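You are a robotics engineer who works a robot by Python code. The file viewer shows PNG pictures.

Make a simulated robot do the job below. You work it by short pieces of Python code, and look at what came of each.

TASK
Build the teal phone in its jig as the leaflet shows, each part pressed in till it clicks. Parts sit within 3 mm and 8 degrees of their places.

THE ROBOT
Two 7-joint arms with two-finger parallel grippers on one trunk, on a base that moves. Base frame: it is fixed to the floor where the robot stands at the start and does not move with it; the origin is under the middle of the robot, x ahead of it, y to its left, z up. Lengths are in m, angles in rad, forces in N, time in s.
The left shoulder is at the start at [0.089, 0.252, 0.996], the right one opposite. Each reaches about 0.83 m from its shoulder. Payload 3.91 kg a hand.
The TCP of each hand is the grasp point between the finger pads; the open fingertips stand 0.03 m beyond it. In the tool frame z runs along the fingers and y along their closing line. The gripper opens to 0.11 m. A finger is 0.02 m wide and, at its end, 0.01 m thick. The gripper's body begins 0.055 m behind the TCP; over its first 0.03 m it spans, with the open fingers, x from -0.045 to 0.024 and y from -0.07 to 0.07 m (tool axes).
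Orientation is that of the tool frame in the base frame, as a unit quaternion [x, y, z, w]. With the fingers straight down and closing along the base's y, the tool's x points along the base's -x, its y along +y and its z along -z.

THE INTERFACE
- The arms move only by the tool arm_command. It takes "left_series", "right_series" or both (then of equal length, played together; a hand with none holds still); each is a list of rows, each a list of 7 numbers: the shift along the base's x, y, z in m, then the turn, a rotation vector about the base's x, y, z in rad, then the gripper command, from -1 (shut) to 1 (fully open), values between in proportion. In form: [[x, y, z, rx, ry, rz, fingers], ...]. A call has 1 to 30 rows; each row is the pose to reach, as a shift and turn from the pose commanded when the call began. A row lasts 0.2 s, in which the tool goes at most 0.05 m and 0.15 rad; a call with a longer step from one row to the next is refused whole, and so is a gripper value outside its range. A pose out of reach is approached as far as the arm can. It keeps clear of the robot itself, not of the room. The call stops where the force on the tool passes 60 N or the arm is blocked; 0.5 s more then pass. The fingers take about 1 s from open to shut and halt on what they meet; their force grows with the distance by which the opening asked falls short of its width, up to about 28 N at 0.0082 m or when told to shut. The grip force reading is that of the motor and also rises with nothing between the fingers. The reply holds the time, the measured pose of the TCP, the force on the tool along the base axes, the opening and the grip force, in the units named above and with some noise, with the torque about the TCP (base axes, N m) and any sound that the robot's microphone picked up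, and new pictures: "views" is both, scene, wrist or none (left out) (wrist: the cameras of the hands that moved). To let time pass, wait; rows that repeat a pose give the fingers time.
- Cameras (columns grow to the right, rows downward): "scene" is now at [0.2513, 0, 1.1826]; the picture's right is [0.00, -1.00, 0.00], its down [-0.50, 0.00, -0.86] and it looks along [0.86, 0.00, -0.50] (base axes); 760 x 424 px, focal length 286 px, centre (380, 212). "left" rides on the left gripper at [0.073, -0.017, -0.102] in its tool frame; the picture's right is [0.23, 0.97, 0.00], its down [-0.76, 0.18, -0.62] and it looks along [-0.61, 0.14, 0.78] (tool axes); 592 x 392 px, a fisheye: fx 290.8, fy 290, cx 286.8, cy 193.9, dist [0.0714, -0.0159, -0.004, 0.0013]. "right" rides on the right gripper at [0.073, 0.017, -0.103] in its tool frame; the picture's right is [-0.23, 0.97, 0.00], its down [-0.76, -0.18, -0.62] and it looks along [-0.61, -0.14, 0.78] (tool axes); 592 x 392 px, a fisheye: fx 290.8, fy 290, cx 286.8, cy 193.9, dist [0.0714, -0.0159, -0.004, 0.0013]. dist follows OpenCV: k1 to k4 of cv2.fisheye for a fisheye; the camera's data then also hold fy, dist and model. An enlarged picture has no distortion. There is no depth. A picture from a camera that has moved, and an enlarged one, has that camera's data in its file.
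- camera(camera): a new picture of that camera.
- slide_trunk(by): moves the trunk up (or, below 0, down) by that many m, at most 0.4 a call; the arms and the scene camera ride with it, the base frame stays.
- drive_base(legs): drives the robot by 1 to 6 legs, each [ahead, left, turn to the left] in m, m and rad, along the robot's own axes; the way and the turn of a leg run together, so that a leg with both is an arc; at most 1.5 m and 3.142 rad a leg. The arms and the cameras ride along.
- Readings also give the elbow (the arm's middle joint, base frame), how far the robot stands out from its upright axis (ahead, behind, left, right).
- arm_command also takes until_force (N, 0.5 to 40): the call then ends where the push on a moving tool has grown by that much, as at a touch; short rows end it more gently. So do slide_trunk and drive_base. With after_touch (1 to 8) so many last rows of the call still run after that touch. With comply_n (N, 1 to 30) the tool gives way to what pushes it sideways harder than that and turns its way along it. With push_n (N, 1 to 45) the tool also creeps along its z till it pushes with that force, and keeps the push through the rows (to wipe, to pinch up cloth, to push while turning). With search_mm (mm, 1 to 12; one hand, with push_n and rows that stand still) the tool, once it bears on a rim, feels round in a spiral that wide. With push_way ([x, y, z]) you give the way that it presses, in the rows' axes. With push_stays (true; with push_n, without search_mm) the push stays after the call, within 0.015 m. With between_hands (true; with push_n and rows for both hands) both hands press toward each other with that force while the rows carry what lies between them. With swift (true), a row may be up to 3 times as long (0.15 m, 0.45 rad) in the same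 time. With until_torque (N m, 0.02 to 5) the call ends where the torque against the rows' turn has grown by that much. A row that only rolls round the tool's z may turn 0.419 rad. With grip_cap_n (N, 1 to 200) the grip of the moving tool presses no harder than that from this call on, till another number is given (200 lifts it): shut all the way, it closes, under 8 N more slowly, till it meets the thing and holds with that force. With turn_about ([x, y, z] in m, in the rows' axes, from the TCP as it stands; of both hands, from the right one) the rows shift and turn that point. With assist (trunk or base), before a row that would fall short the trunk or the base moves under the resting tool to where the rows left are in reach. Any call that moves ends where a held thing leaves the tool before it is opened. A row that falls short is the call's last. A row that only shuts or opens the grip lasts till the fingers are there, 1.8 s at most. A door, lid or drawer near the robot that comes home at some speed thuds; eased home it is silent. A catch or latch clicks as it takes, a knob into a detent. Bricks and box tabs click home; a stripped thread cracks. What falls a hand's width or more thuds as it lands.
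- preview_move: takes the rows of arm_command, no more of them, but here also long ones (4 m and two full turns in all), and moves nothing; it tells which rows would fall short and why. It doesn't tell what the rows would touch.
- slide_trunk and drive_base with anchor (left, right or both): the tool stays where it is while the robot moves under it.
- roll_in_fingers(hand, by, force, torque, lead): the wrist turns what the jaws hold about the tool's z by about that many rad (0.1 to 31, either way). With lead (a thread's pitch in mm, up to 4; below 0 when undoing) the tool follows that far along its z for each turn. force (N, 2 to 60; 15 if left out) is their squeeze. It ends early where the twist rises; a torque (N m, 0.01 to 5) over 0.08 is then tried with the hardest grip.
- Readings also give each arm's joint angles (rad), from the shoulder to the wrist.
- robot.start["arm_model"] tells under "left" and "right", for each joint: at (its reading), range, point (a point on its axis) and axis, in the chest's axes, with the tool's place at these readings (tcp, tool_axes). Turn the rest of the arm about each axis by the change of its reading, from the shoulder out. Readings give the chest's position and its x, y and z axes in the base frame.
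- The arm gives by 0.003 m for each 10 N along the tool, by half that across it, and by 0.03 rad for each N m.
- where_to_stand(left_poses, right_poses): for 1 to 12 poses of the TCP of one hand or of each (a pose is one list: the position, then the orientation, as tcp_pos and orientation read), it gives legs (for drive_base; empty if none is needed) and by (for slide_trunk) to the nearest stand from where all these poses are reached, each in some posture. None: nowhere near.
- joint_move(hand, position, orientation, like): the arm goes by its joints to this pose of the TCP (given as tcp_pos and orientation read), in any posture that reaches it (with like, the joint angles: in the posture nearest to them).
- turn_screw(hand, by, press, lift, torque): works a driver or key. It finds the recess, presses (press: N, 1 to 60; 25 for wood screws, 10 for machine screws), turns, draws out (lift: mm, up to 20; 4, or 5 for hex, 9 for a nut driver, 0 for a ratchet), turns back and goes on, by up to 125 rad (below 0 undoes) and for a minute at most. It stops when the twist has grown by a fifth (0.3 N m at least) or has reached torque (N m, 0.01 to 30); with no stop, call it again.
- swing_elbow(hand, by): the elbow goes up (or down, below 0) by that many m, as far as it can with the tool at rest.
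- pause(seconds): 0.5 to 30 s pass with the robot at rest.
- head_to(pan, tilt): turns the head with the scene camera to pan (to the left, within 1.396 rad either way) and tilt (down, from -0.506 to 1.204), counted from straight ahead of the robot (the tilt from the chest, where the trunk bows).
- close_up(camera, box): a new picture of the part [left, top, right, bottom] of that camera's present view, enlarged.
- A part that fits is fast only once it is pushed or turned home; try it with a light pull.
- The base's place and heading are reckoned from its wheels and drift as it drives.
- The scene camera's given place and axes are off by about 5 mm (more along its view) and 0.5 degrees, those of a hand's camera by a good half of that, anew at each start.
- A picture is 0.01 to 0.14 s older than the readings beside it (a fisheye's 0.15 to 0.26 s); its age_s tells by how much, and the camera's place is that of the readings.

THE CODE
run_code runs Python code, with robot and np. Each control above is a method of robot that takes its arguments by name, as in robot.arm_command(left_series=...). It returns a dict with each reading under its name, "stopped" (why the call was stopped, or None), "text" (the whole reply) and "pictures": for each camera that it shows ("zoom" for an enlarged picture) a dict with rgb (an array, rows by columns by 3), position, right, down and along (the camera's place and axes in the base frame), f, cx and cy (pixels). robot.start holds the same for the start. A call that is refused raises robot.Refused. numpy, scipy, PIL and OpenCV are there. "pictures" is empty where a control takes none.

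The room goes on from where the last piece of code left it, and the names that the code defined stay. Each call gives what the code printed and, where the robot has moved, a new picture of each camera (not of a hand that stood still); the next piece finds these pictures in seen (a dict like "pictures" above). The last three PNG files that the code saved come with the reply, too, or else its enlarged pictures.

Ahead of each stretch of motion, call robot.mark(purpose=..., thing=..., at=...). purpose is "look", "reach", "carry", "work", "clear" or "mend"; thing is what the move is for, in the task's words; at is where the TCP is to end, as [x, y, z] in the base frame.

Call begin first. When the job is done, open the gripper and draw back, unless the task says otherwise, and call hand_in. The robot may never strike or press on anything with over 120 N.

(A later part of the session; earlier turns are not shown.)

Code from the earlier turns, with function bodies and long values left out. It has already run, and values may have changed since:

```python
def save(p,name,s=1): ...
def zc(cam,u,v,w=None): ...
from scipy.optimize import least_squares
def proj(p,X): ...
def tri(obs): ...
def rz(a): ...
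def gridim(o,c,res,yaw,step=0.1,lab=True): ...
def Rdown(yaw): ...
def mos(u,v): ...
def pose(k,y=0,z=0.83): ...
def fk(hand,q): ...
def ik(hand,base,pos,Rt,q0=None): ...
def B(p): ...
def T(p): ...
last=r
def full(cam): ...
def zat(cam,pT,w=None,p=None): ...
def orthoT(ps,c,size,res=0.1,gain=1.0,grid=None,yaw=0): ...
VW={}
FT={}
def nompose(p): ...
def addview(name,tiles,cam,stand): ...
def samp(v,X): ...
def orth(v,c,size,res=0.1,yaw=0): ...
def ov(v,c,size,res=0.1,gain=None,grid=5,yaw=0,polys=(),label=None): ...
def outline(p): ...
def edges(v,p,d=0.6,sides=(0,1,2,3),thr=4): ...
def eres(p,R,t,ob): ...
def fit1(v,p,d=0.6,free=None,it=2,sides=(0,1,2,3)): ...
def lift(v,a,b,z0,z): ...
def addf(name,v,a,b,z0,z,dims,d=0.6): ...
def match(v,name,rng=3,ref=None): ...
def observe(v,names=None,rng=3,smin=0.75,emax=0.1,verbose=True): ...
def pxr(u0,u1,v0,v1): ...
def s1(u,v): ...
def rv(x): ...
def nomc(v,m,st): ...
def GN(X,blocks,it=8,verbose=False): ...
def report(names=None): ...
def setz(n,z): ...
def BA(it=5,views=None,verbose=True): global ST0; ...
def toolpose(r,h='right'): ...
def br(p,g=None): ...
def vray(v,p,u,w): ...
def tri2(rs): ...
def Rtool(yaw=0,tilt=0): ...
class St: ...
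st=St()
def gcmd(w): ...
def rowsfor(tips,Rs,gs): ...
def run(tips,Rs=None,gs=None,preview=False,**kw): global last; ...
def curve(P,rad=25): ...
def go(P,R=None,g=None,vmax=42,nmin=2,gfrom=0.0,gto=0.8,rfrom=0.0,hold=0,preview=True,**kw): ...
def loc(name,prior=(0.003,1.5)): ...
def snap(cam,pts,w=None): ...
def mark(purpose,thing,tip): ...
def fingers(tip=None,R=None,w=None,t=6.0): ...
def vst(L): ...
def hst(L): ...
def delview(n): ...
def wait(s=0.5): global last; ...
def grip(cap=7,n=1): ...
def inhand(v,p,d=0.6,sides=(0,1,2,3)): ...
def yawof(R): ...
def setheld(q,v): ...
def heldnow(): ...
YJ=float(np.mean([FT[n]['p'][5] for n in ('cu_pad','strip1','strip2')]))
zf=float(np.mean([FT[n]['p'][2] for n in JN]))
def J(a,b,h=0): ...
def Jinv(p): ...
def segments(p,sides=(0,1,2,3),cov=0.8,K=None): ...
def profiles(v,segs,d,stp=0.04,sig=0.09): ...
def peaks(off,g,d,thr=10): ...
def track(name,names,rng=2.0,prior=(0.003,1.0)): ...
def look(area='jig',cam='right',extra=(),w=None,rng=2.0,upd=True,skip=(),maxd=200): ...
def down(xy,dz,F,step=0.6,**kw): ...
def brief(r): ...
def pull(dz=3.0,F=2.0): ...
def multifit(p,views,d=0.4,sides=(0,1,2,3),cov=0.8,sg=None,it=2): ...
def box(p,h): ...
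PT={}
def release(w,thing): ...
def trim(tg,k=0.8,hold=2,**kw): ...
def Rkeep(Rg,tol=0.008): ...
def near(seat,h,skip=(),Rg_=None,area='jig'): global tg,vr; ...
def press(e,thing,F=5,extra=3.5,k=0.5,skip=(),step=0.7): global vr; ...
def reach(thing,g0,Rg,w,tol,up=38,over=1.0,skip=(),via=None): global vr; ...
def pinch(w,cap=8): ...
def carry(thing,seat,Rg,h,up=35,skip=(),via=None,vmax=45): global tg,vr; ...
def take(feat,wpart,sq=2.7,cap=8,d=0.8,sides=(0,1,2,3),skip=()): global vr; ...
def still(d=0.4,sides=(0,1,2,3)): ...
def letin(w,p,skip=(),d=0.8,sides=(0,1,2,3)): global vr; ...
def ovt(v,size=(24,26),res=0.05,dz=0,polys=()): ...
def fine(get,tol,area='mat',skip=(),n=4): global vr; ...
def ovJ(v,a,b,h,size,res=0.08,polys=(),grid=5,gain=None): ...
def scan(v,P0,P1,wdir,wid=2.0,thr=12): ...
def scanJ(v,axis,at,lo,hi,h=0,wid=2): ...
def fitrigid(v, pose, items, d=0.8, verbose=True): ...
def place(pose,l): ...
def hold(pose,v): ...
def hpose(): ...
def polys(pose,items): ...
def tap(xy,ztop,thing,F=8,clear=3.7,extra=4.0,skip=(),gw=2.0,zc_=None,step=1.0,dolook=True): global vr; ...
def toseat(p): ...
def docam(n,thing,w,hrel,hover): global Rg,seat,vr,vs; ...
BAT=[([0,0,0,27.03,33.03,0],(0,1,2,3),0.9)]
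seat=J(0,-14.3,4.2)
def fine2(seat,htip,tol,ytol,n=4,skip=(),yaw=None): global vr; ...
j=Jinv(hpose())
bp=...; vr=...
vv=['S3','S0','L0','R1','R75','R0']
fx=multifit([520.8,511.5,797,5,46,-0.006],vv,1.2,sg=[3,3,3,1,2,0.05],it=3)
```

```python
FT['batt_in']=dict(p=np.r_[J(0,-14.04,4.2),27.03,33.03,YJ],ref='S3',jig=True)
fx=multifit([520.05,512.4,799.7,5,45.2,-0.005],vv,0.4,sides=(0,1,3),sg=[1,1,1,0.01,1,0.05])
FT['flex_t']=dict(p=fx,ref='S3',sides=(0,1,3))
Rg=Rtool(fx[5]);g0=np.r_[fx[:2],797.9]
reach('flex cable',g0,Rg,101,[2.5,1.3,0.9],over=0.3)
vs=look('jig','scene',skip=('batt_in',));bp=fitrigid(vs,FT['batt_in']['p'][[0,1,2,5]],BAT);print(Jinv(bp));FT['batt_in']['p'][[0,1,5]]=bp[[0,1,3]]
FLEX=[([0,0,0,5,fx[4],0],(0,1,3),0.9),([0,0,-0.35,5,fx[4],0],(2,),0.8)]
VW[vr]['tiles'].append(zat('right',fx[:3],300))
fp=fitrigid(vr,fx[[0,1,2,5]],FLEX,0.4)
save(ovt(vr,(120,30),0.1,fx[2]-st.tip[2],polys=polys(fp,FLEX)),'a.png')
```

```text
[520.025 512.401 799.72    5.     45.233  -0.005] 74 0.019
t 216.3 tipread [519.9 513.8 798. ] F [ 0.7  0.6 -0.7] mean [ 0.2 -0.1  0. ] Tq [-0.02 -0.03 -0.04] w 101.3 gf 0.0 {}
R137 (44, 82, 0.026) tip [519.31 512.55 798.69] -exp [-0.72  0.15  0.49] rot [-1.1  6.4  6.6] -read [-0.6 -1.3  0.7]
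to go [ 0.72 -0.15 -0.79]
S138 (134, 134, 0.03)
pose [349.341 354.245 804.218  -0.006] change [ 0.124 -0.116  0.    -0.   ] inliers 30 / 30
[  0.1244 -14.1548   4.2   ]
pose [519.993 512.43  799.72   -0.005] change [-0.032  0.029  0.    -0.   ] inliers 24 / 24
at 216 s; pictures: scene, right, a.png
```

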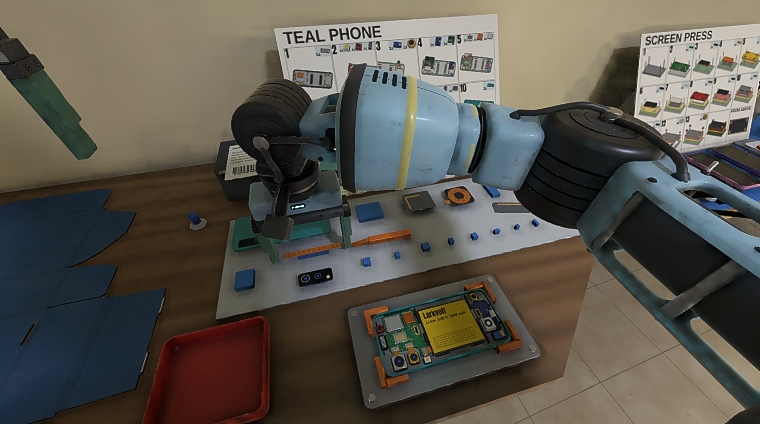

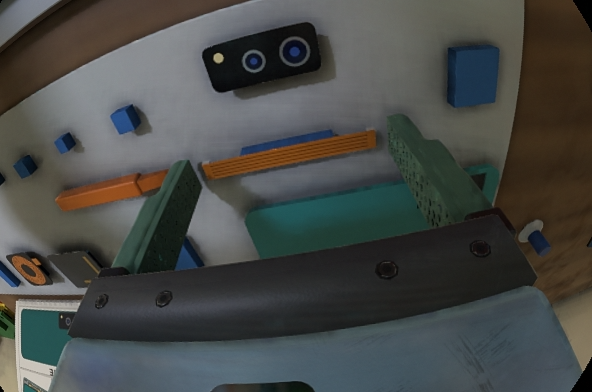

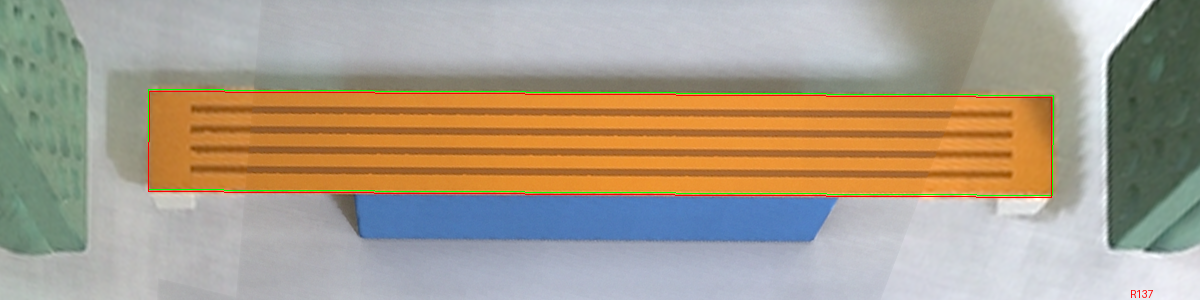

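```python
pinch(88.2,7)
vr=look('mat',skip=('flex_t',));FT['flex_t']['gone']=True;VW[vr]['tiles'].append(zat('right',fx[:3],300))
fp=fitrigid(vr,fp,FLEX,0.5);hold(fp,vr);A=ovt(vr,(120,30),0.12,fx[2]-st.tip[2],polys=polys(fp,FLEX));save(A,'a.png')
assert 89.3<last['right_grip_width']*1000<91 and last['right_grasp_force']>2
ca,cb=FT['con_m_in']['p'],FT['con_s_in']['p'];FT['con_m_in']['gone']=FT['con_s_in']['gone']=True
seat=np.r_[(ca[:2]+cb[:2])/2,zf+4.55];print(Jinv(seat));Rg=Rtool(YJ-st.h[5])
e=carry('flex cable',seat,Rg,5.5)
VW[vr]['tiles'].append(zat('right',st.tip,300));fp=fitrigid(vr,hpose(),FLEX,0.5)
save(vst([A,ovJ(vr,6,-14,fp[2]-zf,(120,36),0.12,polys=polys(fp,FLEX))]),'a.png')
assert np.abs(fp-hpose())[:2].max()<0.3
hold(fp,vr);e=fine2(seat,5.7,[0.5,0.5,1.0],0.008)
save(vst([A,ovJ(vr,6,-14,hpose()[2]-zf,(120,36),0.12,polys=polys(hpose(),FLEX))]),'a.png')
```

```text
t 217.7 tipread [519.9 513.7 798.2] F [-0.3  0.4  0.7] mean [-0.1 -0.2  0.1] Tq [ 0.01 -0.01  0.  ] w 89.8 gf 7.3 {}
R139 (36, 68, 0.028) tip [519.34 512.52 799.27] -exp [ 0.03 -0.03  0.58] rot [ 0.6 -4.2 -0.3] -read [-0.6 -1.2  1.1]
pose [520.154 512.141 799.72   -0.   ] change [ 0.161 -0.289  0.     0.005] inliers 22 / 22
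in tool [-0.812 -0.381 -0.454 -0.001]
[  6.0845 -14.3676   4.55  ]
t 221.0 tipread [354.  354.1 808.8] F [ 0.6 -1.1  0.4] mean [ 0.1  0.  -0.2] Tq [-0.01  0.01  0.  ] w 89.8 gf 7.8 {}
R140 (133, 146, 0.047) tip [353.57 353.66 808.62] -exp [-0.92 -0.72 -1.  ] rot [ 3.6 -1.7 -5.1] -read [-0.4 -0.5 -0.2]
to go [ 0.92  0.73 -4.5 ]
pose [354.418 353.6   809.07   -0.013] change [ 0.038  0.331  0.    -0.002] inliers 22 / 23
Traceback (most recent call last):
  File "code95", line 11, in <module>
    assert np.abs(fp-hpose())[:2].max()<0.3
           ^^^^^^^^^^^^^^^^^^^^^^^^^^^^^^^^
AssertionError
at 221 s; pictures: scene, right, a.png
```

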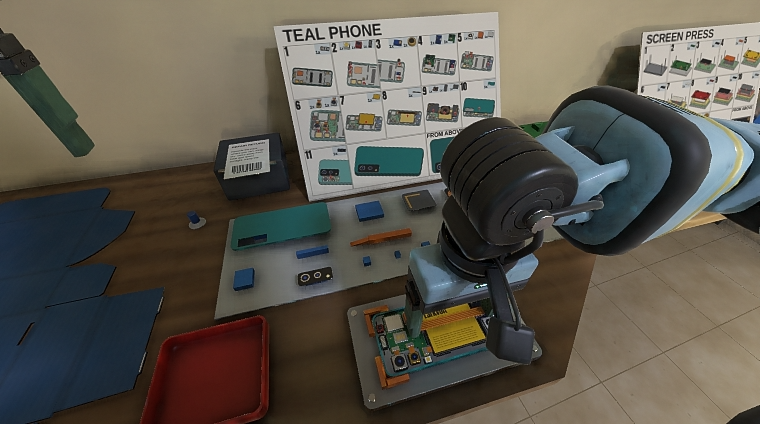

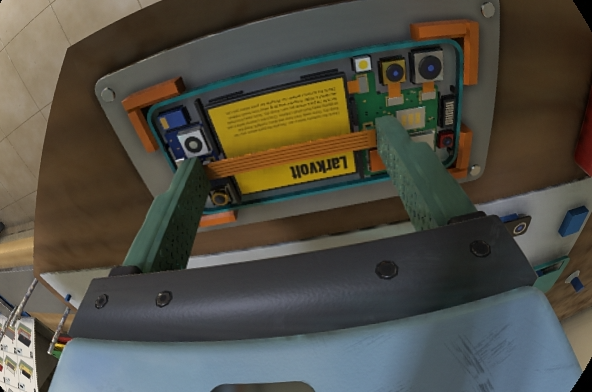

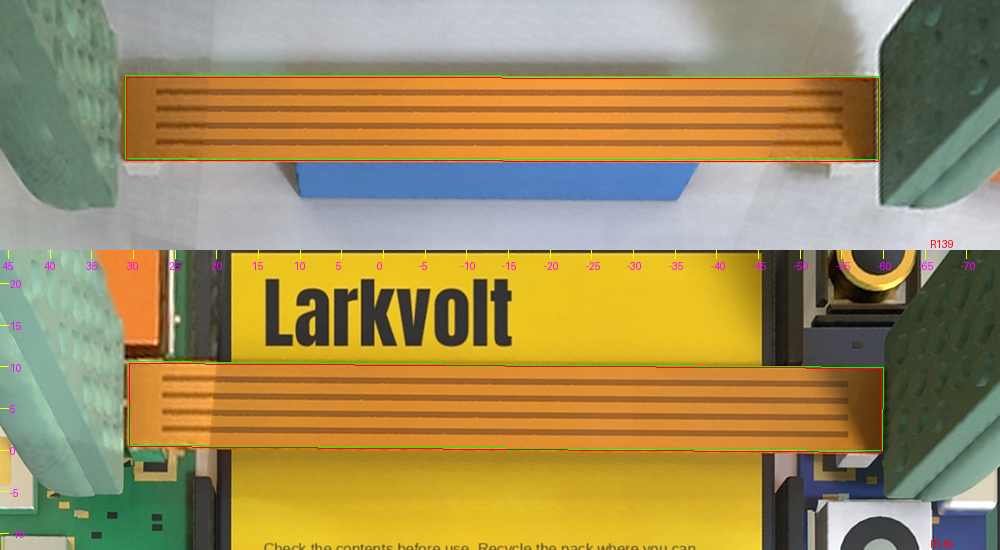

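```python
st.h[:3]=[-0.6,0.08,-1.03];fp=fitrigid(vr,hpose(),FLEX,0.4);hold(fp,vr)
e=fine2(seat,5.7,[0.5,0.5,1.0],0.008)
if np.abs(e[:2]).max()<0.6:
    run([st.tip]*2,gs=[94,94]);vr=look();VW[vr]['tiles'].append(zat('right',st.tip,300))
    P=np.r_[seat+[0,0,1.1],YJ];fp=fitrigid(vr,P,FLEX,0.7)
save(ovJ(vr,6,-14,5.65,(120,36),0.1,polys=polys(P,FLEX)),'a.png')
```

```text
pose [354.105 353.767 809.647  -0.013] change [-0.067  0.038  0.    -0.002] inliers 23 / 24
in tool [-0.533  0.118 -1.03  -0.004]
t 221.9 tipread [355.6 353.8 806.3] F [-0.1 -0.3 -0.7] mean [-0.1  0.2 -0. ] Tq [ 0.05 -0.01 -0.01] w 89.8 gf 8.1 {}
R141 (132, 146, 0.047) tip [355.36 353.8  806.  ] -exp [ 0.59 -0.09  0.28] rot [-0.6  1.7 -4.8] -read [-0.3  0.  -0.3]
t 222.6 tipread [355.6 354.2 805.2] F [-0.5  0.6  0.2] mean [-0.4  0.1  0.1] Tq [-0.02  0.    0.  ] w 89.8 gf 8.1 {}
R142 (131, 146, 0.047) tip [355.29 353.8  805.15] -exp [ 0.23 -0.05 -0.71] rot [0.4 0.6 3.8] -read [-0.3 -0.4 -0. ]
t 223.3 tipread [355.6 354.1 805.2] F [-0.5  1.4  0.1] mean [-0.5 -0.1  0.3] Tq [-0.01  0.03 -0.05] w 89.8 gf 8.1 {}
R143 (130, 146, 0.045) tip [355.3  353.78 805.15] -exp [ 0.18 -0.04 -0.19] rot [ 0.1 -0.1 -0.2] -read [-0.3 -0.3 -0.1]
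t 224.0 tipread [356.2 354.8 806.2] F [ 0.3 -0.5  0.1] mean [-0.4 -0.2  0.3] Tq [-0.    0.01 -0.01] w 89.8 gf 7.9 {}
R144 (132, 146, 0.046) tip [355.31 354.41 805.18] -exp [ 0.25  0.59 -0.22] rot [-0.7  0.5 -1.5] -read [-0.9 -0.4 -1. ]
to go [-0.545 -0.53   0.535  0.001]
t 224.6 tipread [356.3 354.9 806.2] F [-0.5 -0.1  0.5] mean [-0.2 -0.2 -0.1] Tq [ 0.01 -0.01  0.03] w 94.1 gf 0.0 {}
R145 (133, 146, 0.047) tip [355.36 354.48 805.21] -exp [0.05 0.06 0.02] rot [-0.  -0.5  0.2] -read [-1.  -0.4 -1. ]
pose [355.26  354.053 805.668   0.002] change [-0.039  0.057  0.     0.008] inliers 20 / 22
at 225 s; pictures: scene, right, a.png
```

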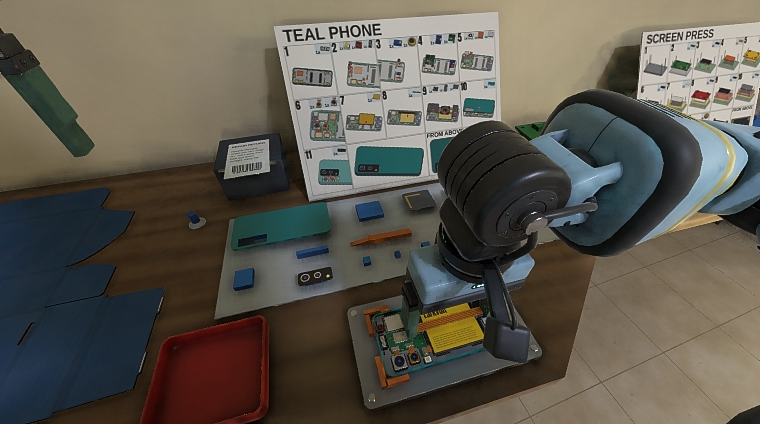

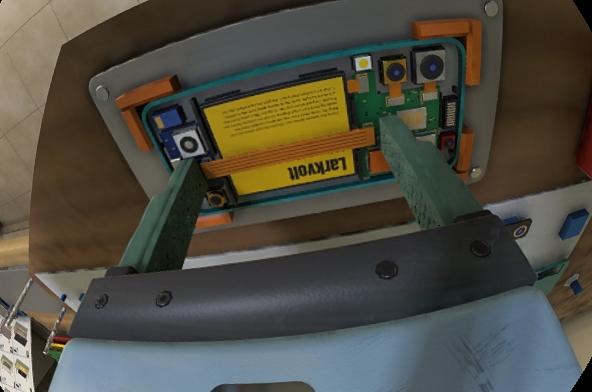

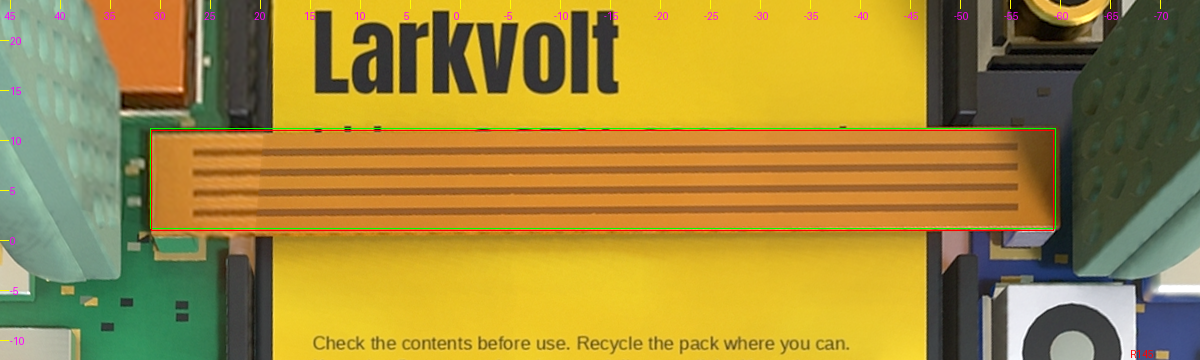

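```python
r=tap(J(7,-14.37),zf+5.05,'flex cable',clear=3.8,F=9,gw=80,extra=4.5)
VW[vr]['tiles'].append(zat('right',st.tip,300));P=np.r_[seat,YJ];fp=fitrigid(vr,P,FLEX,0.7)
save(ovJ(vr,6,-14,4.55,(120,36),0.15,polys=polys(P,FLEX)),'a.png')
```

```text
t 225.7 tipread [355.4 354.2 811.8] F [1.  0.7 0.1] mean  Tq [ 0.01  0.03 -0.02] w 80.1 gf 0.0 {}
t 228.2 tipread [356.2 352.6 804.9] F [-0.2 -0.4  0.7] mean  Tq [-0.    0.01  0.01] w 80.1 gf 0.0 {'stopped': 'stopped in row 9 (right hand): the force on the tool changed by as much as was asked', 'heard': 'snap'}
R146 (127, 146, 0.046) tip [355.93 353.45 805.51] -exp [-0.98  1.01  3.54] rot [-1.1 -0.6  0.2] -read [-0.3  0.9  0.6]
tipJ [  6.72 -14.91   5.49]
pose [355.575 353.849 804.568   0.001] change [ 0.275 -0.147  0.     0.006] inliers 20 / 21
at 228 s; pictures: scene, right, a.png
```

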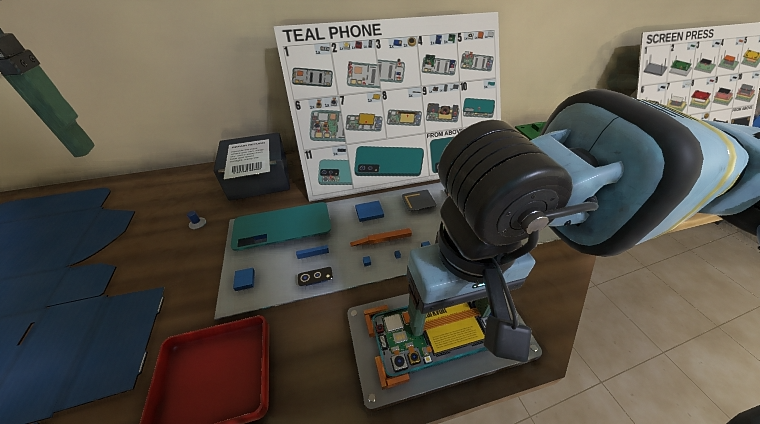

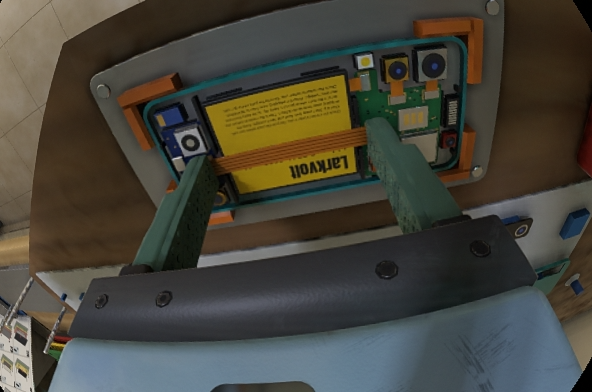

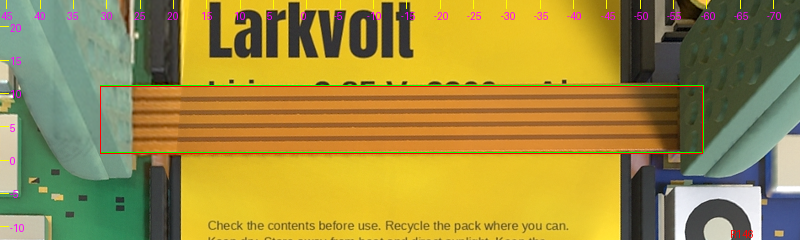

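```python
LO=np.array([647.5,504.0,792.1]);LU=np.array([793.5,503.2,1049.7])-LO;LH=np.linalg.norm(LU);LU/=LH;LX=rz(YJ)@np.array([0,-1.,0]);LX-=LU*(LX@LU)
def LP(x,y): return LO+LX*x+LU*y
vl=look('jig','scene',extra=[tuple(LP(x,y))+(14,14) for x in range(40,420,45) for y in (130,160,50,225)]);VW[vl]['keep']=True
def leaf(v,x0,x1,y0,y1,res=0.06):
    xx,yy=np.meshgrid(x0+(np.arange(int((x1-x0)/res))+.5)*res,y1-(np.arange(int((y1-y0)/res))+.5)*res)
    o,m=samp(v,LO+xx[...,None]*LX+yy[...,None]*LU);return br(o)
save(leaf(vl,0,420,0,296,0.3),'a.png');print(LH,len(VW[vl]['tiles']))
```

```text
S147 (101, 146, 0.032)
296.0986322156859 13
at 228 s; pictures: a.png
```

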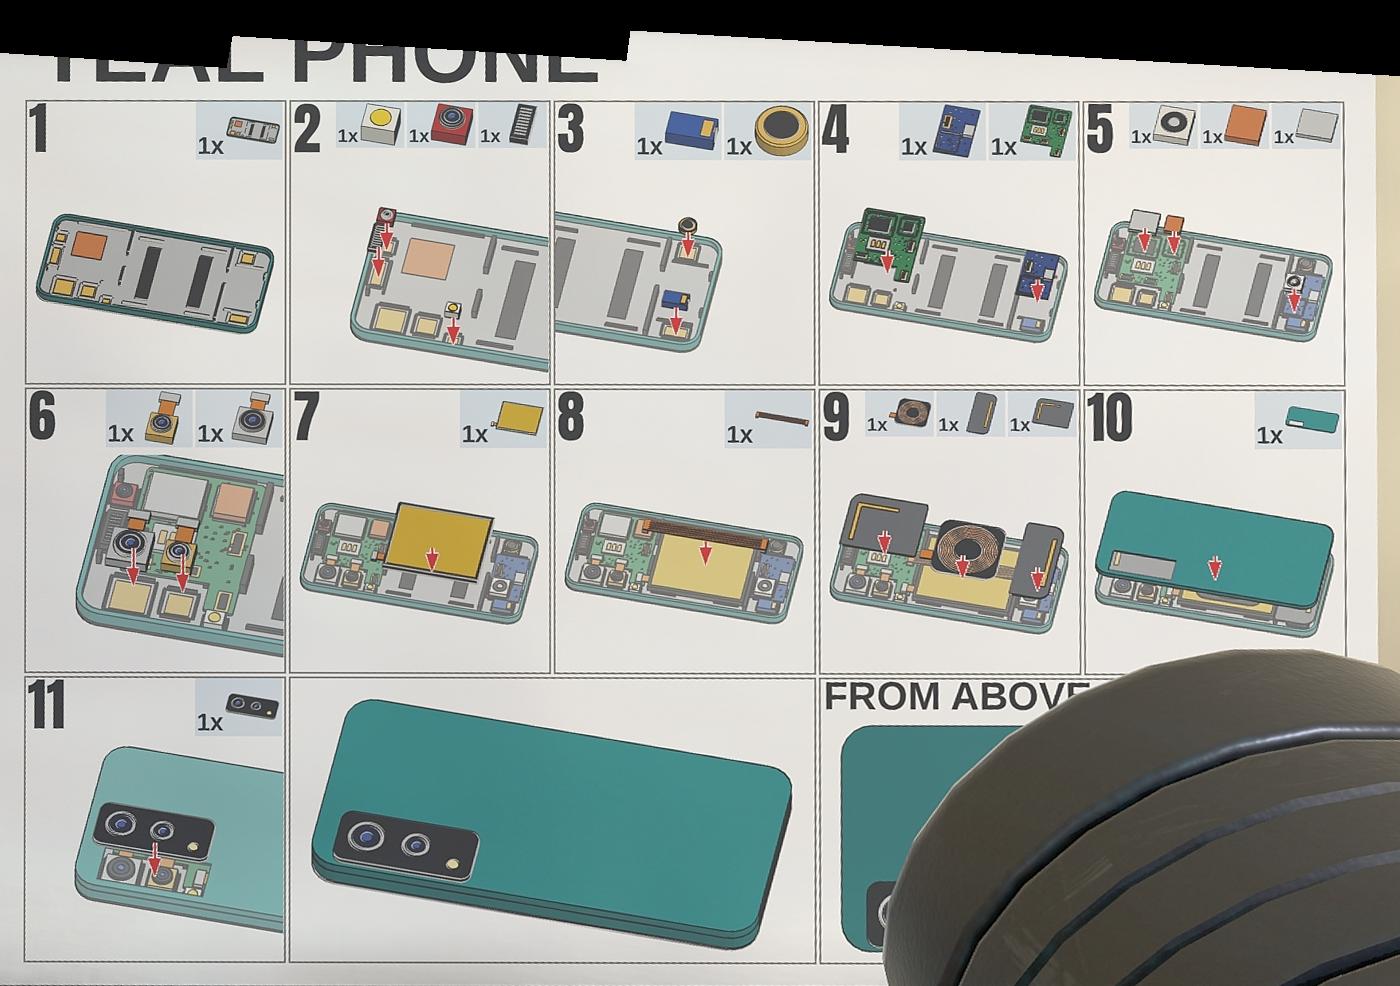

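```python
ps_=full('scene');rng_=np.random.default_rng(0)
VL=dict(VW[vl]);VL['tiles']=[]
for x in (206,285,364):
    u,v=proj(ps_,B(LP(x,127)))[0]
    for k in range(5): VL['tiles'].append(zc('scene',u+rng_.uniform(-3,3),v+rng_.uniform(-3,3),80+rng_.uniform(0,10)))
save(leaf(VL,245,325,102,152,0.05),'a.png');save(leaf(VL,324,404,102,152,0.05),'b.png');save(leaf(VL,166,246,102,152,0.05),'c.png')
```

```text
at 228 s; pictures: a.png, b.png, c.png
```

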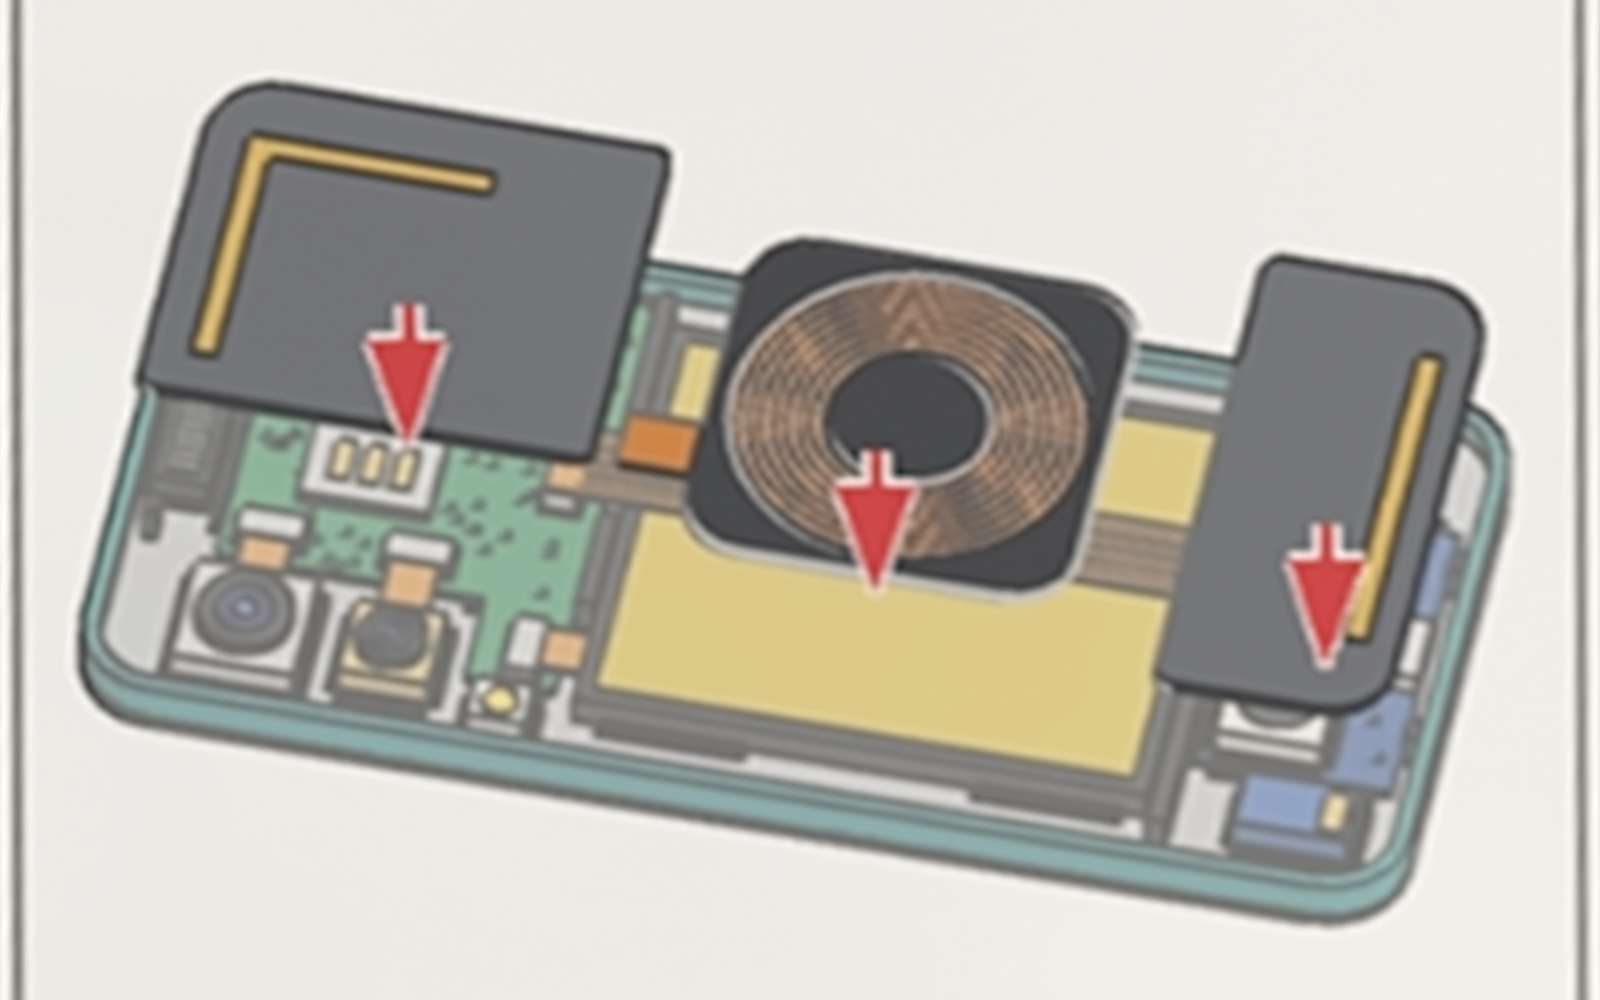

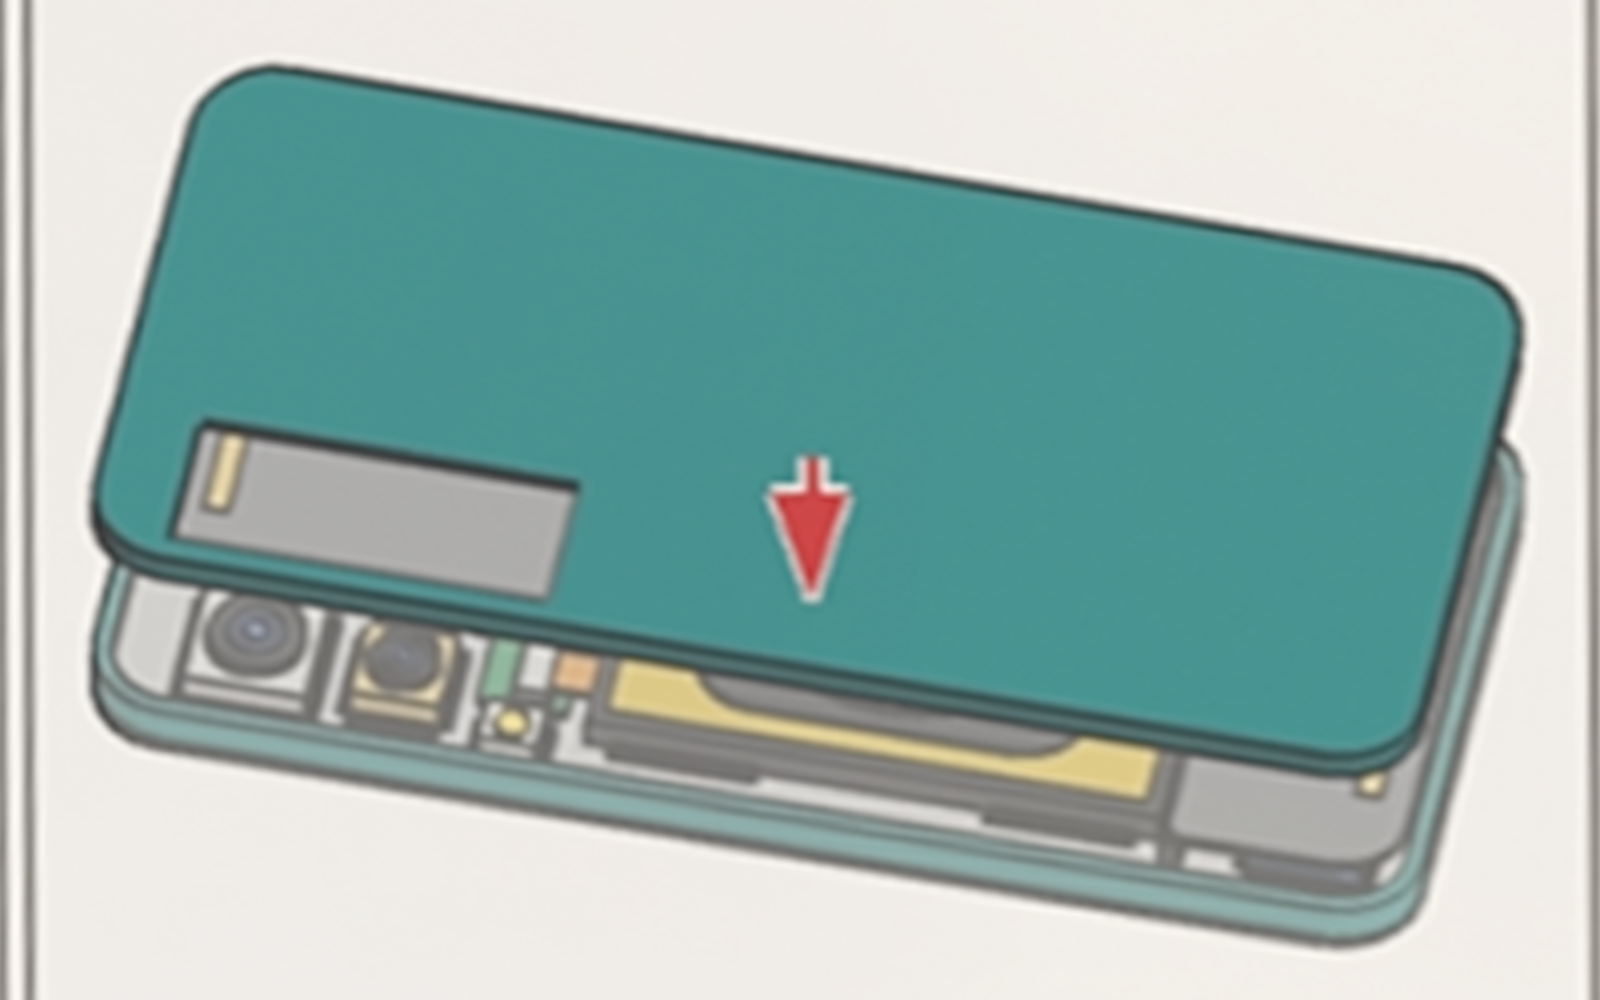

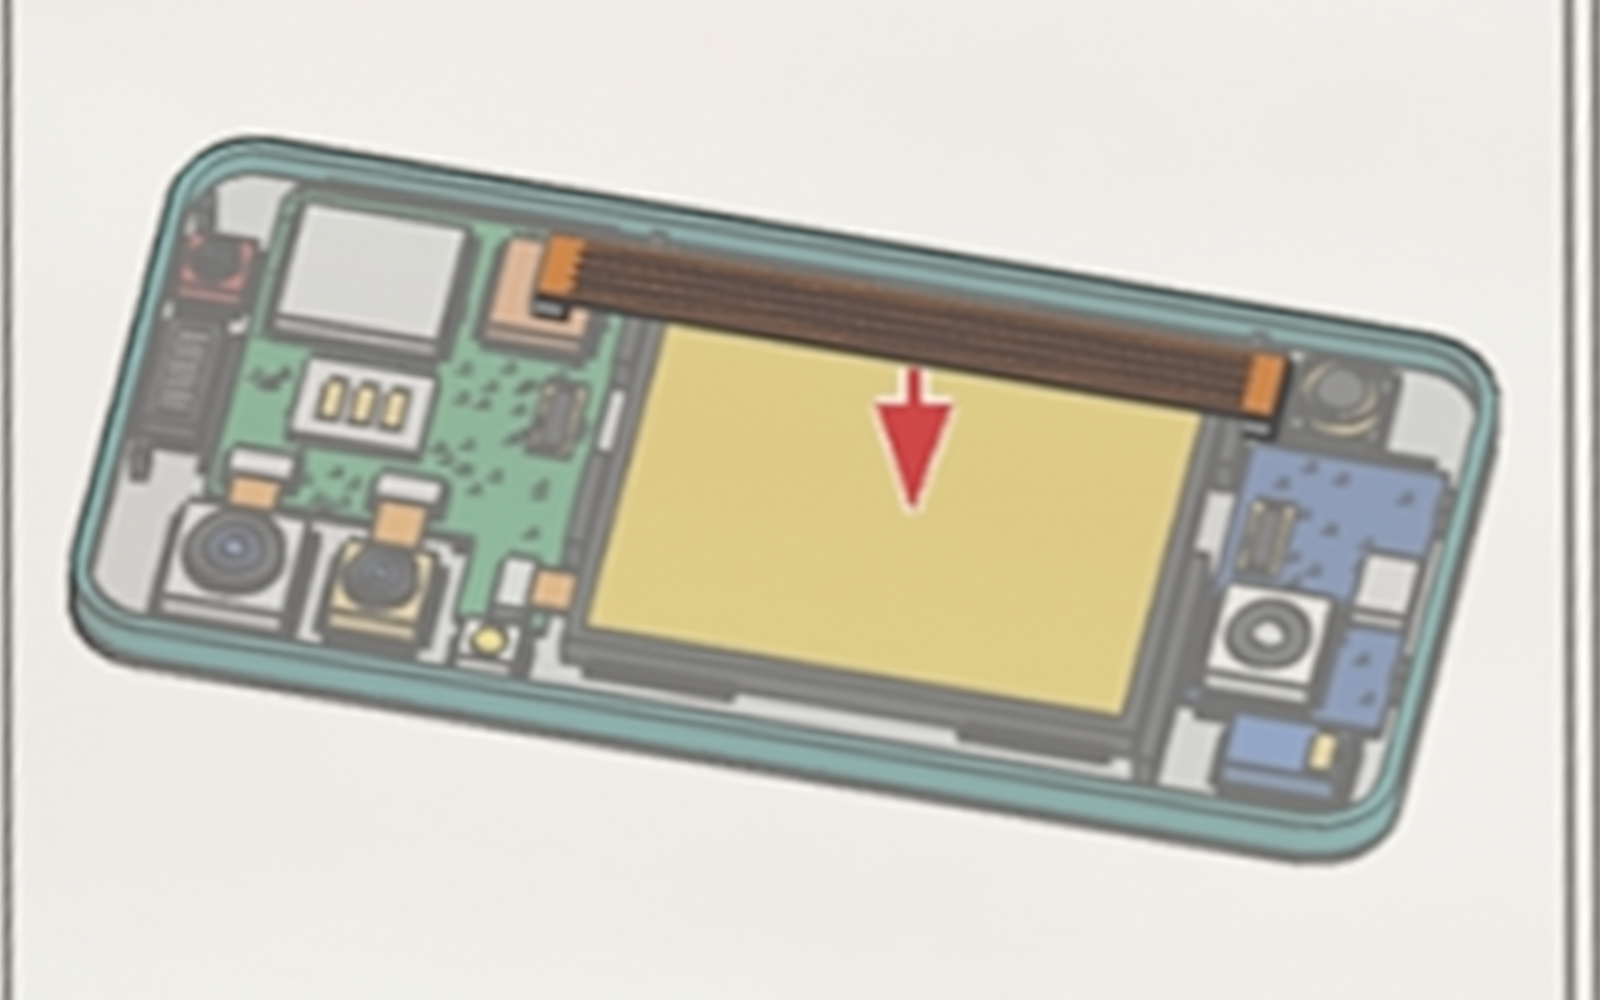

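```python
P8=[((-25,62,5.95),(233,547)),((-25,44,5.95),(380,572)),((-31.27,29.5,4.55),(489,639)),((2.1,52,2.5),(364,404)),((-10.9,-62,4.4),(1267,633)),((28.3,-62,3.35),(1338,386)),((-27,-71.6,4.6),(1322,751)),((19,73.5,4.85),(214,264)),((21,55,3.25),(373,274))]
X8=np.array([p for p,_ in P8],float);U8=np.array([u for _,u in P8],float)
kz=-5.2
for _ in range(3):
    M=np.linalg.lstsq(np.c_[X8[:,:2],np.ones(len(X8))],U8-np.outer(X8[:,2],[0,kz]),rcond=None)[0]
    s_=np.hypot(*M[:2,0]);kz=-np.sqrt(s_**2-np.hypot(*M[:2,1])**2)
print(M,kz,(np.c_[X8[:,:2],np.ones(len(X8))]@M+np.outer(X8[:,2],[0,kz])-U8).round(1))
def inv8(u,h): return np.linalg.solve(M[:2].T,np.array(u,float)-M[2]-[0,kz*h])
print('flex lift px',np.array([6.05,-14.3,1])@M+[0,kz*4.55]-[914,326])
sh=np.array([10.6,60.2]);L_=np.array([0,135.5])
for nm,u,h in (('coil centre',(907,420),5.4),('L lower end',(203,355),6.1),('L right end',(494,183),6.1),('L corner',(260,148),6.1),('bot line far',(1431,357),6.1),('bot line near',(1356,640),6.1),('top near-left',(136,388),6.1),('top far-right',(673,148),6.1),('bot far-left',(1265,253),6.1),('bot near-left',(1154,685),6.1)):
    print(nm,inv8(np.array(u)-sh+L_,h).round(2))
for nm,u,h in (('arrow top',(408,441),6.1),('arrow coil',(875,590),5.4),('arrow bot',(1325,663),6.1)): print(nm,inv8(np.array(u)-sh,h).round(2))
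print('arrow flex',inv8((912,509),4.55))
sh10=np.array([22,82.5])
for nm,u,h in (('L lower end seated',(215,512),6.1),('bot line near seated',(1369,797),6.1),('bot near edge',(1270,849),5.5),('bot left edge',(1173,790),5.5),('coil near edge',(900,739),5.0)): print(nm,inv8(np.array(u)-sh10,h).round(2))
vv=['S3','S0','R1']
print(FT['coil_d']['p'],FT['coil_tab']['p'])
c=FT['coil_d']['p'];PT['coil']=multifit([c[0],c[1],c[2]-0.1,24,24,0.015],vv+['R0'],0.7,sides=(0,1,3),cov=0.6,sg=[0.01,2,1,2,2,0.05])
save(vst([hst([ov(v,(587,306,797.2),(66,60),0.12) for v in ('S0','R1')]+[ov('R1',c[:3]+[0,4,0],(66,60),0.12,polys=[outline(PT['coil']),outline(c)])])]),'a.png')
```

```text
[[  1.7352  -6.4004]
 [ -8.157   -1.347 ]
 [782.9699 502.6535]] -5.173826514431899 [[ 0.9  1.4]
 [ 0.7  0.6]
 [-0.9  0.5]
 [-1.5  2.2]
 [ 2.8  0.2]
 [-0.2  1.7]
 [-1.8 -2.9]
 [ 2.4 -7. ]
 [-2.2  3.3]]
flex lift px [ -3.887  133.6523]
coil centre [ -0.28 -13.96]
L lower end [-8.48 70.6 ]
L right end [24.42 41.92]
L corner [23.88 70.49]
bot line far [ 21.54 -73.56]
bot line near [-22.63 -73.76]
top near-left [-15.07  77.41]
top far-right [34.08 22.03]
bot far-left [ 33.   -50.78]
bot near-left [-34.35 -51.49]
arrow top [ 3.98 48.12]
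arrow coil [ -6.23 -11.31]
arrow bot [ -6.57 -66.55]
arrow flex [ -1.2832 -16.0913]
L lower end seated [-8.35 70.55]
bot line near seated [-22.47 -73.93]
bot near edge [-32.23 -63.87]
bot left edge [-25.8  -50.61]
coil near edge [-24.53 -16.87]
[581.6893 225.5392 797.105   10.0567] [570.816  253.7967 796.444    4.5298   4.5274   0.0133]
[581.689 225.595 796.634  24.301  23.967   0.032] 51 0.062
at 228 s; pictures: a.png
```

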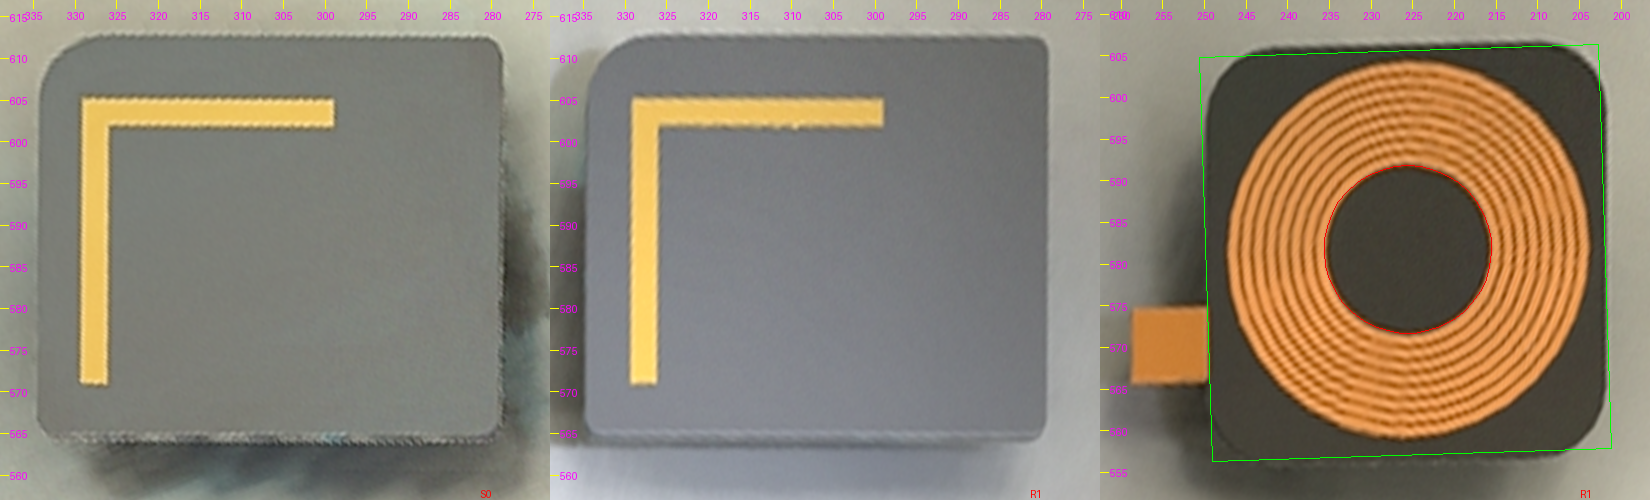

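```python
FT['top_v']=dict(p=multifit([588.1,327.5,797.25,17.1,1.6,-0.003],vv,0.4),ref='S3');FT['top_h']=dict(p=multifit([603.6,314.1,797.25,1.6,15.05,-0.003],vv,0.4),ref='S3')
PT['top']=multifit([588.6,306.9,797.15,24,27.7,-0.003],vv,0.5,sides=(0,1,3),cov=0.6,sg=[0.01,2,0.05,2,2,0.05])
PT['coil']=multifit([c[0],c[1],796.75,25,24,0.014],vv+['R0'],0.4,sides=(0,1,3),cov=0.6,sg=[0.01,2,1,2,2,0.05])
b_=FT['bot_l']['p'];pb=np.r_[b_[:3]+rz(b_[5])@np.array([-9,0,-0.1]),14,33.2,b_[5]]
PT['bot']=multifit(pb,['R5','R7','S0','S3','R0'],0.6,cov=0.6)
print('line in cover',(b_[:3]-PT['bot'][:3])@rz(b_[5]))
yc=PT['coil'][5];Rg=Rtool(yc);g0=np.r_[(c[:3]+rz(yc)@np.array([6,0,0]))[:2],795.5]
reach('charging coil',g0,Rg,59,[2.2,1.3,0.9],over=0.3)
vs=look('jig','scene');A=ovJ(vs,6,-14,4.6,(110,30),0.15,polys=polys(np.r_[J(6.08,-14.37,4.6),YJ],FLEX))
COIL=[([0,0,0,PT['coil'][3],PT['coil'][4],0],(0,1,3),0.6),([0,0,-0.6,PT['coil'][3],PT['coil'][4],0],(2,),0.6)]
VW[vr]['tiles'].append(zat('right',c[:3],220));cp=fitrigid(vr,PT['coil'][[0,1,2,5]],COIL,0.6)
save(hst([A,ovt(vr,(80,70),0.12,cp[2]-st.tip[2],polys=polys(cp,COIL)+fingers())]),'a.png')
```

```text
[588.086 327.643 797.189  17.101   1.585  -0.006] 42 0.012
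[603.529 314.061 797.168   1.598  15.082  -0.006] 36 0.015
[588.6   306.872 797.121  24.199  27.634  -0.005] 45 0.018
[581.689 225.622 796.768  24.961  23.926   0.021] 52 0.053
[533.244 141.271 787.795  14.255  33.217  -0.281] 81 0.027
line in cover [ 8.5349 -0.0228  0.5542]
t 231.6 tipread [590.7 226.3 794.4] F [-0.  -0.9 -0.9] mean [ 0.2 -0.2  0. ] Tq [-0.01  0.01  0.02] w 59.1 gf 0.0 {}
R148 (73, 106, 0.044) tip [589.93 227.25 794.21] -exp [ 2.24  1.59 -1.59] rot [-5.  -1.6 -0.9] -read [-0.7  1.  -0.2]
t 232.5 tipread [586.5 225.1 796.7] F [-0.1 -0.3  0. ] mean [-0.1  0.   0. ] Tq [0.01 0.03 0.01] w 59.1 gf 0.0 {}
R149 (74, 106, 0.043) tip [586.28 225.02 796.46] -exp [-1.41 -0.64  0.96] rot [-0.1 -0.2 -1.2] -read [-0.2 -0.  -0.2]
t 233.6 tipread [586.5 224.2 796.8] F [-0.1 -0.2 -0.7] mean [ 0.4 -0.1 -0.1] Tq [-0.02  0.01  0.02] w 59.1 gf 0.1 {}
R150 (76, 106, 0.044) tip [587.01 224.18 796.53] -exp [ 0.03 -1.16  0.55] rot [0.1 0.8 1.3] -read [ 0.5 -0.  -0.3]
t 234.2 tipread [587.4 225.6 797.2] F [-0.3  0.3 -0.4] mean [-0.2  0.1 -0.4] Tq [-0.02  0.01  0.04] w 59.1 gf 0.0 {}
R151 (75, 106, 0.048) tip [587.01 225.6  796.59] -exp [-0.23  0.92  0.4 ] rot [-0.1  0.  -0.6] -read [-0.4  0.  -0.6]
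t 234.9 tipread [587.5 225.6 795. ] F [-0.3  0.7 -0.5] mean [ 0.   0.1 -0.2] Tq [-0.04 -0.01 -0.04] w 59.1 gf 0.1 {}
R152 (75, 106, 0.044) tip [587.02 225.58 795.64] -exp [-0.16 -0.04 -0.68] rot [ 0.2 -0.9  0.3] -read [-0.5 -0.1  0.6]
to go [ 0.67  0.09 -0.14]
S153 (146, 146, 0.03)
pose [581.417 225.534 796.768   0.019] change [-0.272 -0.088  0.    -0.001] inliers 11 / 15
at 235 s; pictures: scene, right, a.png
```

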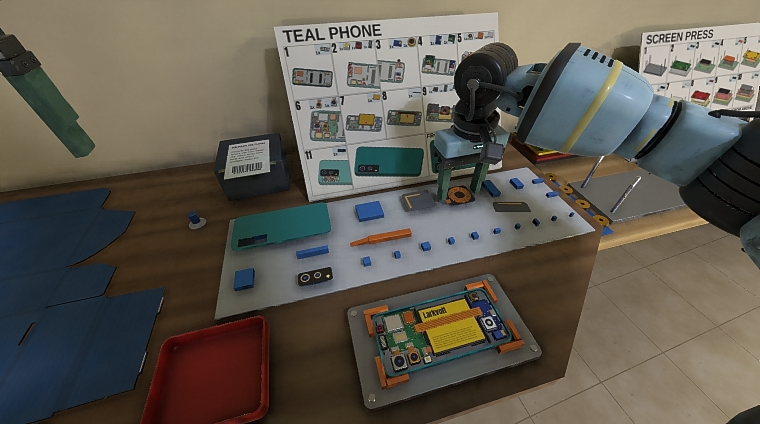

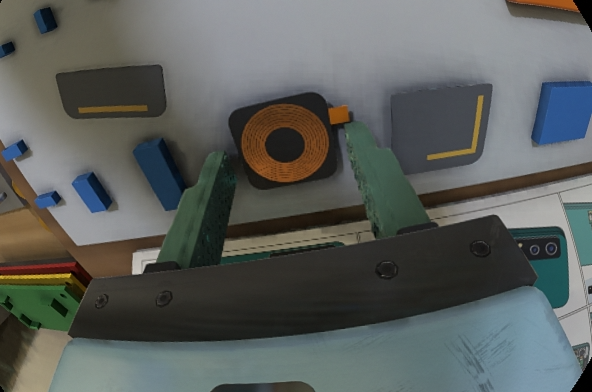

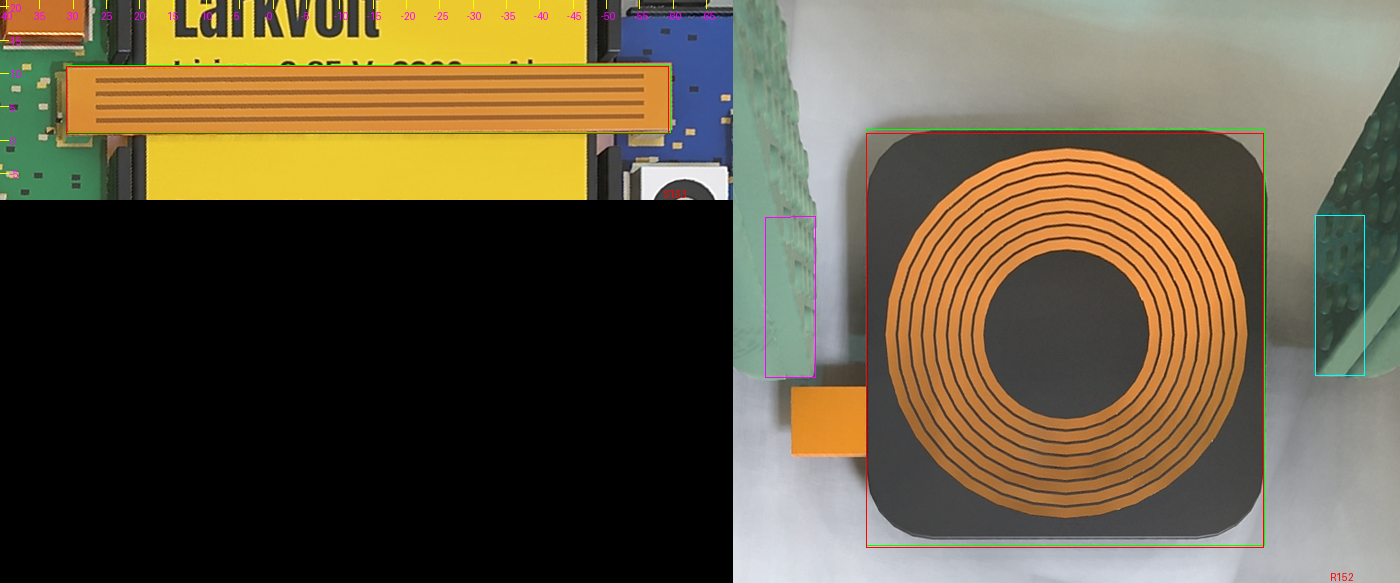

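```python
def ringpts(v,c,r,d=1.3,n=36,first=True):
    V=VW[v];th=np.arange(n)*2*np.pi/n;segs=[]
    for t in th:
        tt_=t+np.linspace(-.04,.04,16);N=np.stack([np.cos(tt_),np.sin(tt_),0*tt_],1);n0=np.array([np.cos(t),np.sin(t),0]);segs.append((0,c+N*r,N,c+n0*r,n0))
    off=np.arange(-d,d,0.04);out=[]
    for s in segs:
        im,m=samp(V,s[1][:,None,:]+off[None,:,None]*s[2][:,None,:])
        if not m.all(): continue
        x=im.mean(0);x=x[:,0]-x[:,2];x=x if first else x[::-1];o=off if first else off[::-1]
        if x.max()-x[0]<25 or x[0]>15: continue
        i=np.argmax(x>(x[0]+x.max())/2);D=(s[3]+o[i]*s[4]-V['t']);out.append(D/np.linalg.norm(D))
    return np.array(out).reshape(-1,3)
def coilfit(views,c0,fixz=None):
    obs=[(VW[v]['t'],ringpts(v,c0,10,first=True),ringpts(v,c0,21.7,1.6,first=False)) for v in views]
    def f(x):
        n=np.array([-x[3],-x[4],1]);r=[]
        for t,A,Bq in obs:
            for D,rr in ((A,x[5]),(Bq,x[6])):
                X=t+D*(((x[:3]-t)@n)/(D@n))[:,None];r.append((np.linalg.norm(X-x[:3],axis=1)-rr)/0.06)
        if fixz is not None: r.append((x[[5,6]]-fixz)/0.005)
        return np.concatenate(r)
    s=least_squares(f,np.r_[c0,0,0,10,21.7],loss='soft_l1');print(s.x.round(3),np.median(np.abs(s.fun))*0.06,len(s.fun));return s.x
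x1=coilfit(['S3','S0','R1','R0'],c[:3]);x2=coilfit([vr,'S0','S3'],c[:3]);x3=coilfit([vr],c[:3],x2[5:])
save(ov('S0',c[:3]+[-5,10,0],(80,66),0.15),'a.png')
```

```text
[581.654 225.552 797.108   0.041  -0.001   9.824  21.641] 0.031593308133029296 287
[581.652 225.556 797.121   0.041  -0.001   9.851  21.624] 0.04683471089803959 215
[581.813 225.487 796.827   0.043  -0.001   9.931  21.621] 0.0192536834964514 74
at 235 s; pictures: a.png
```

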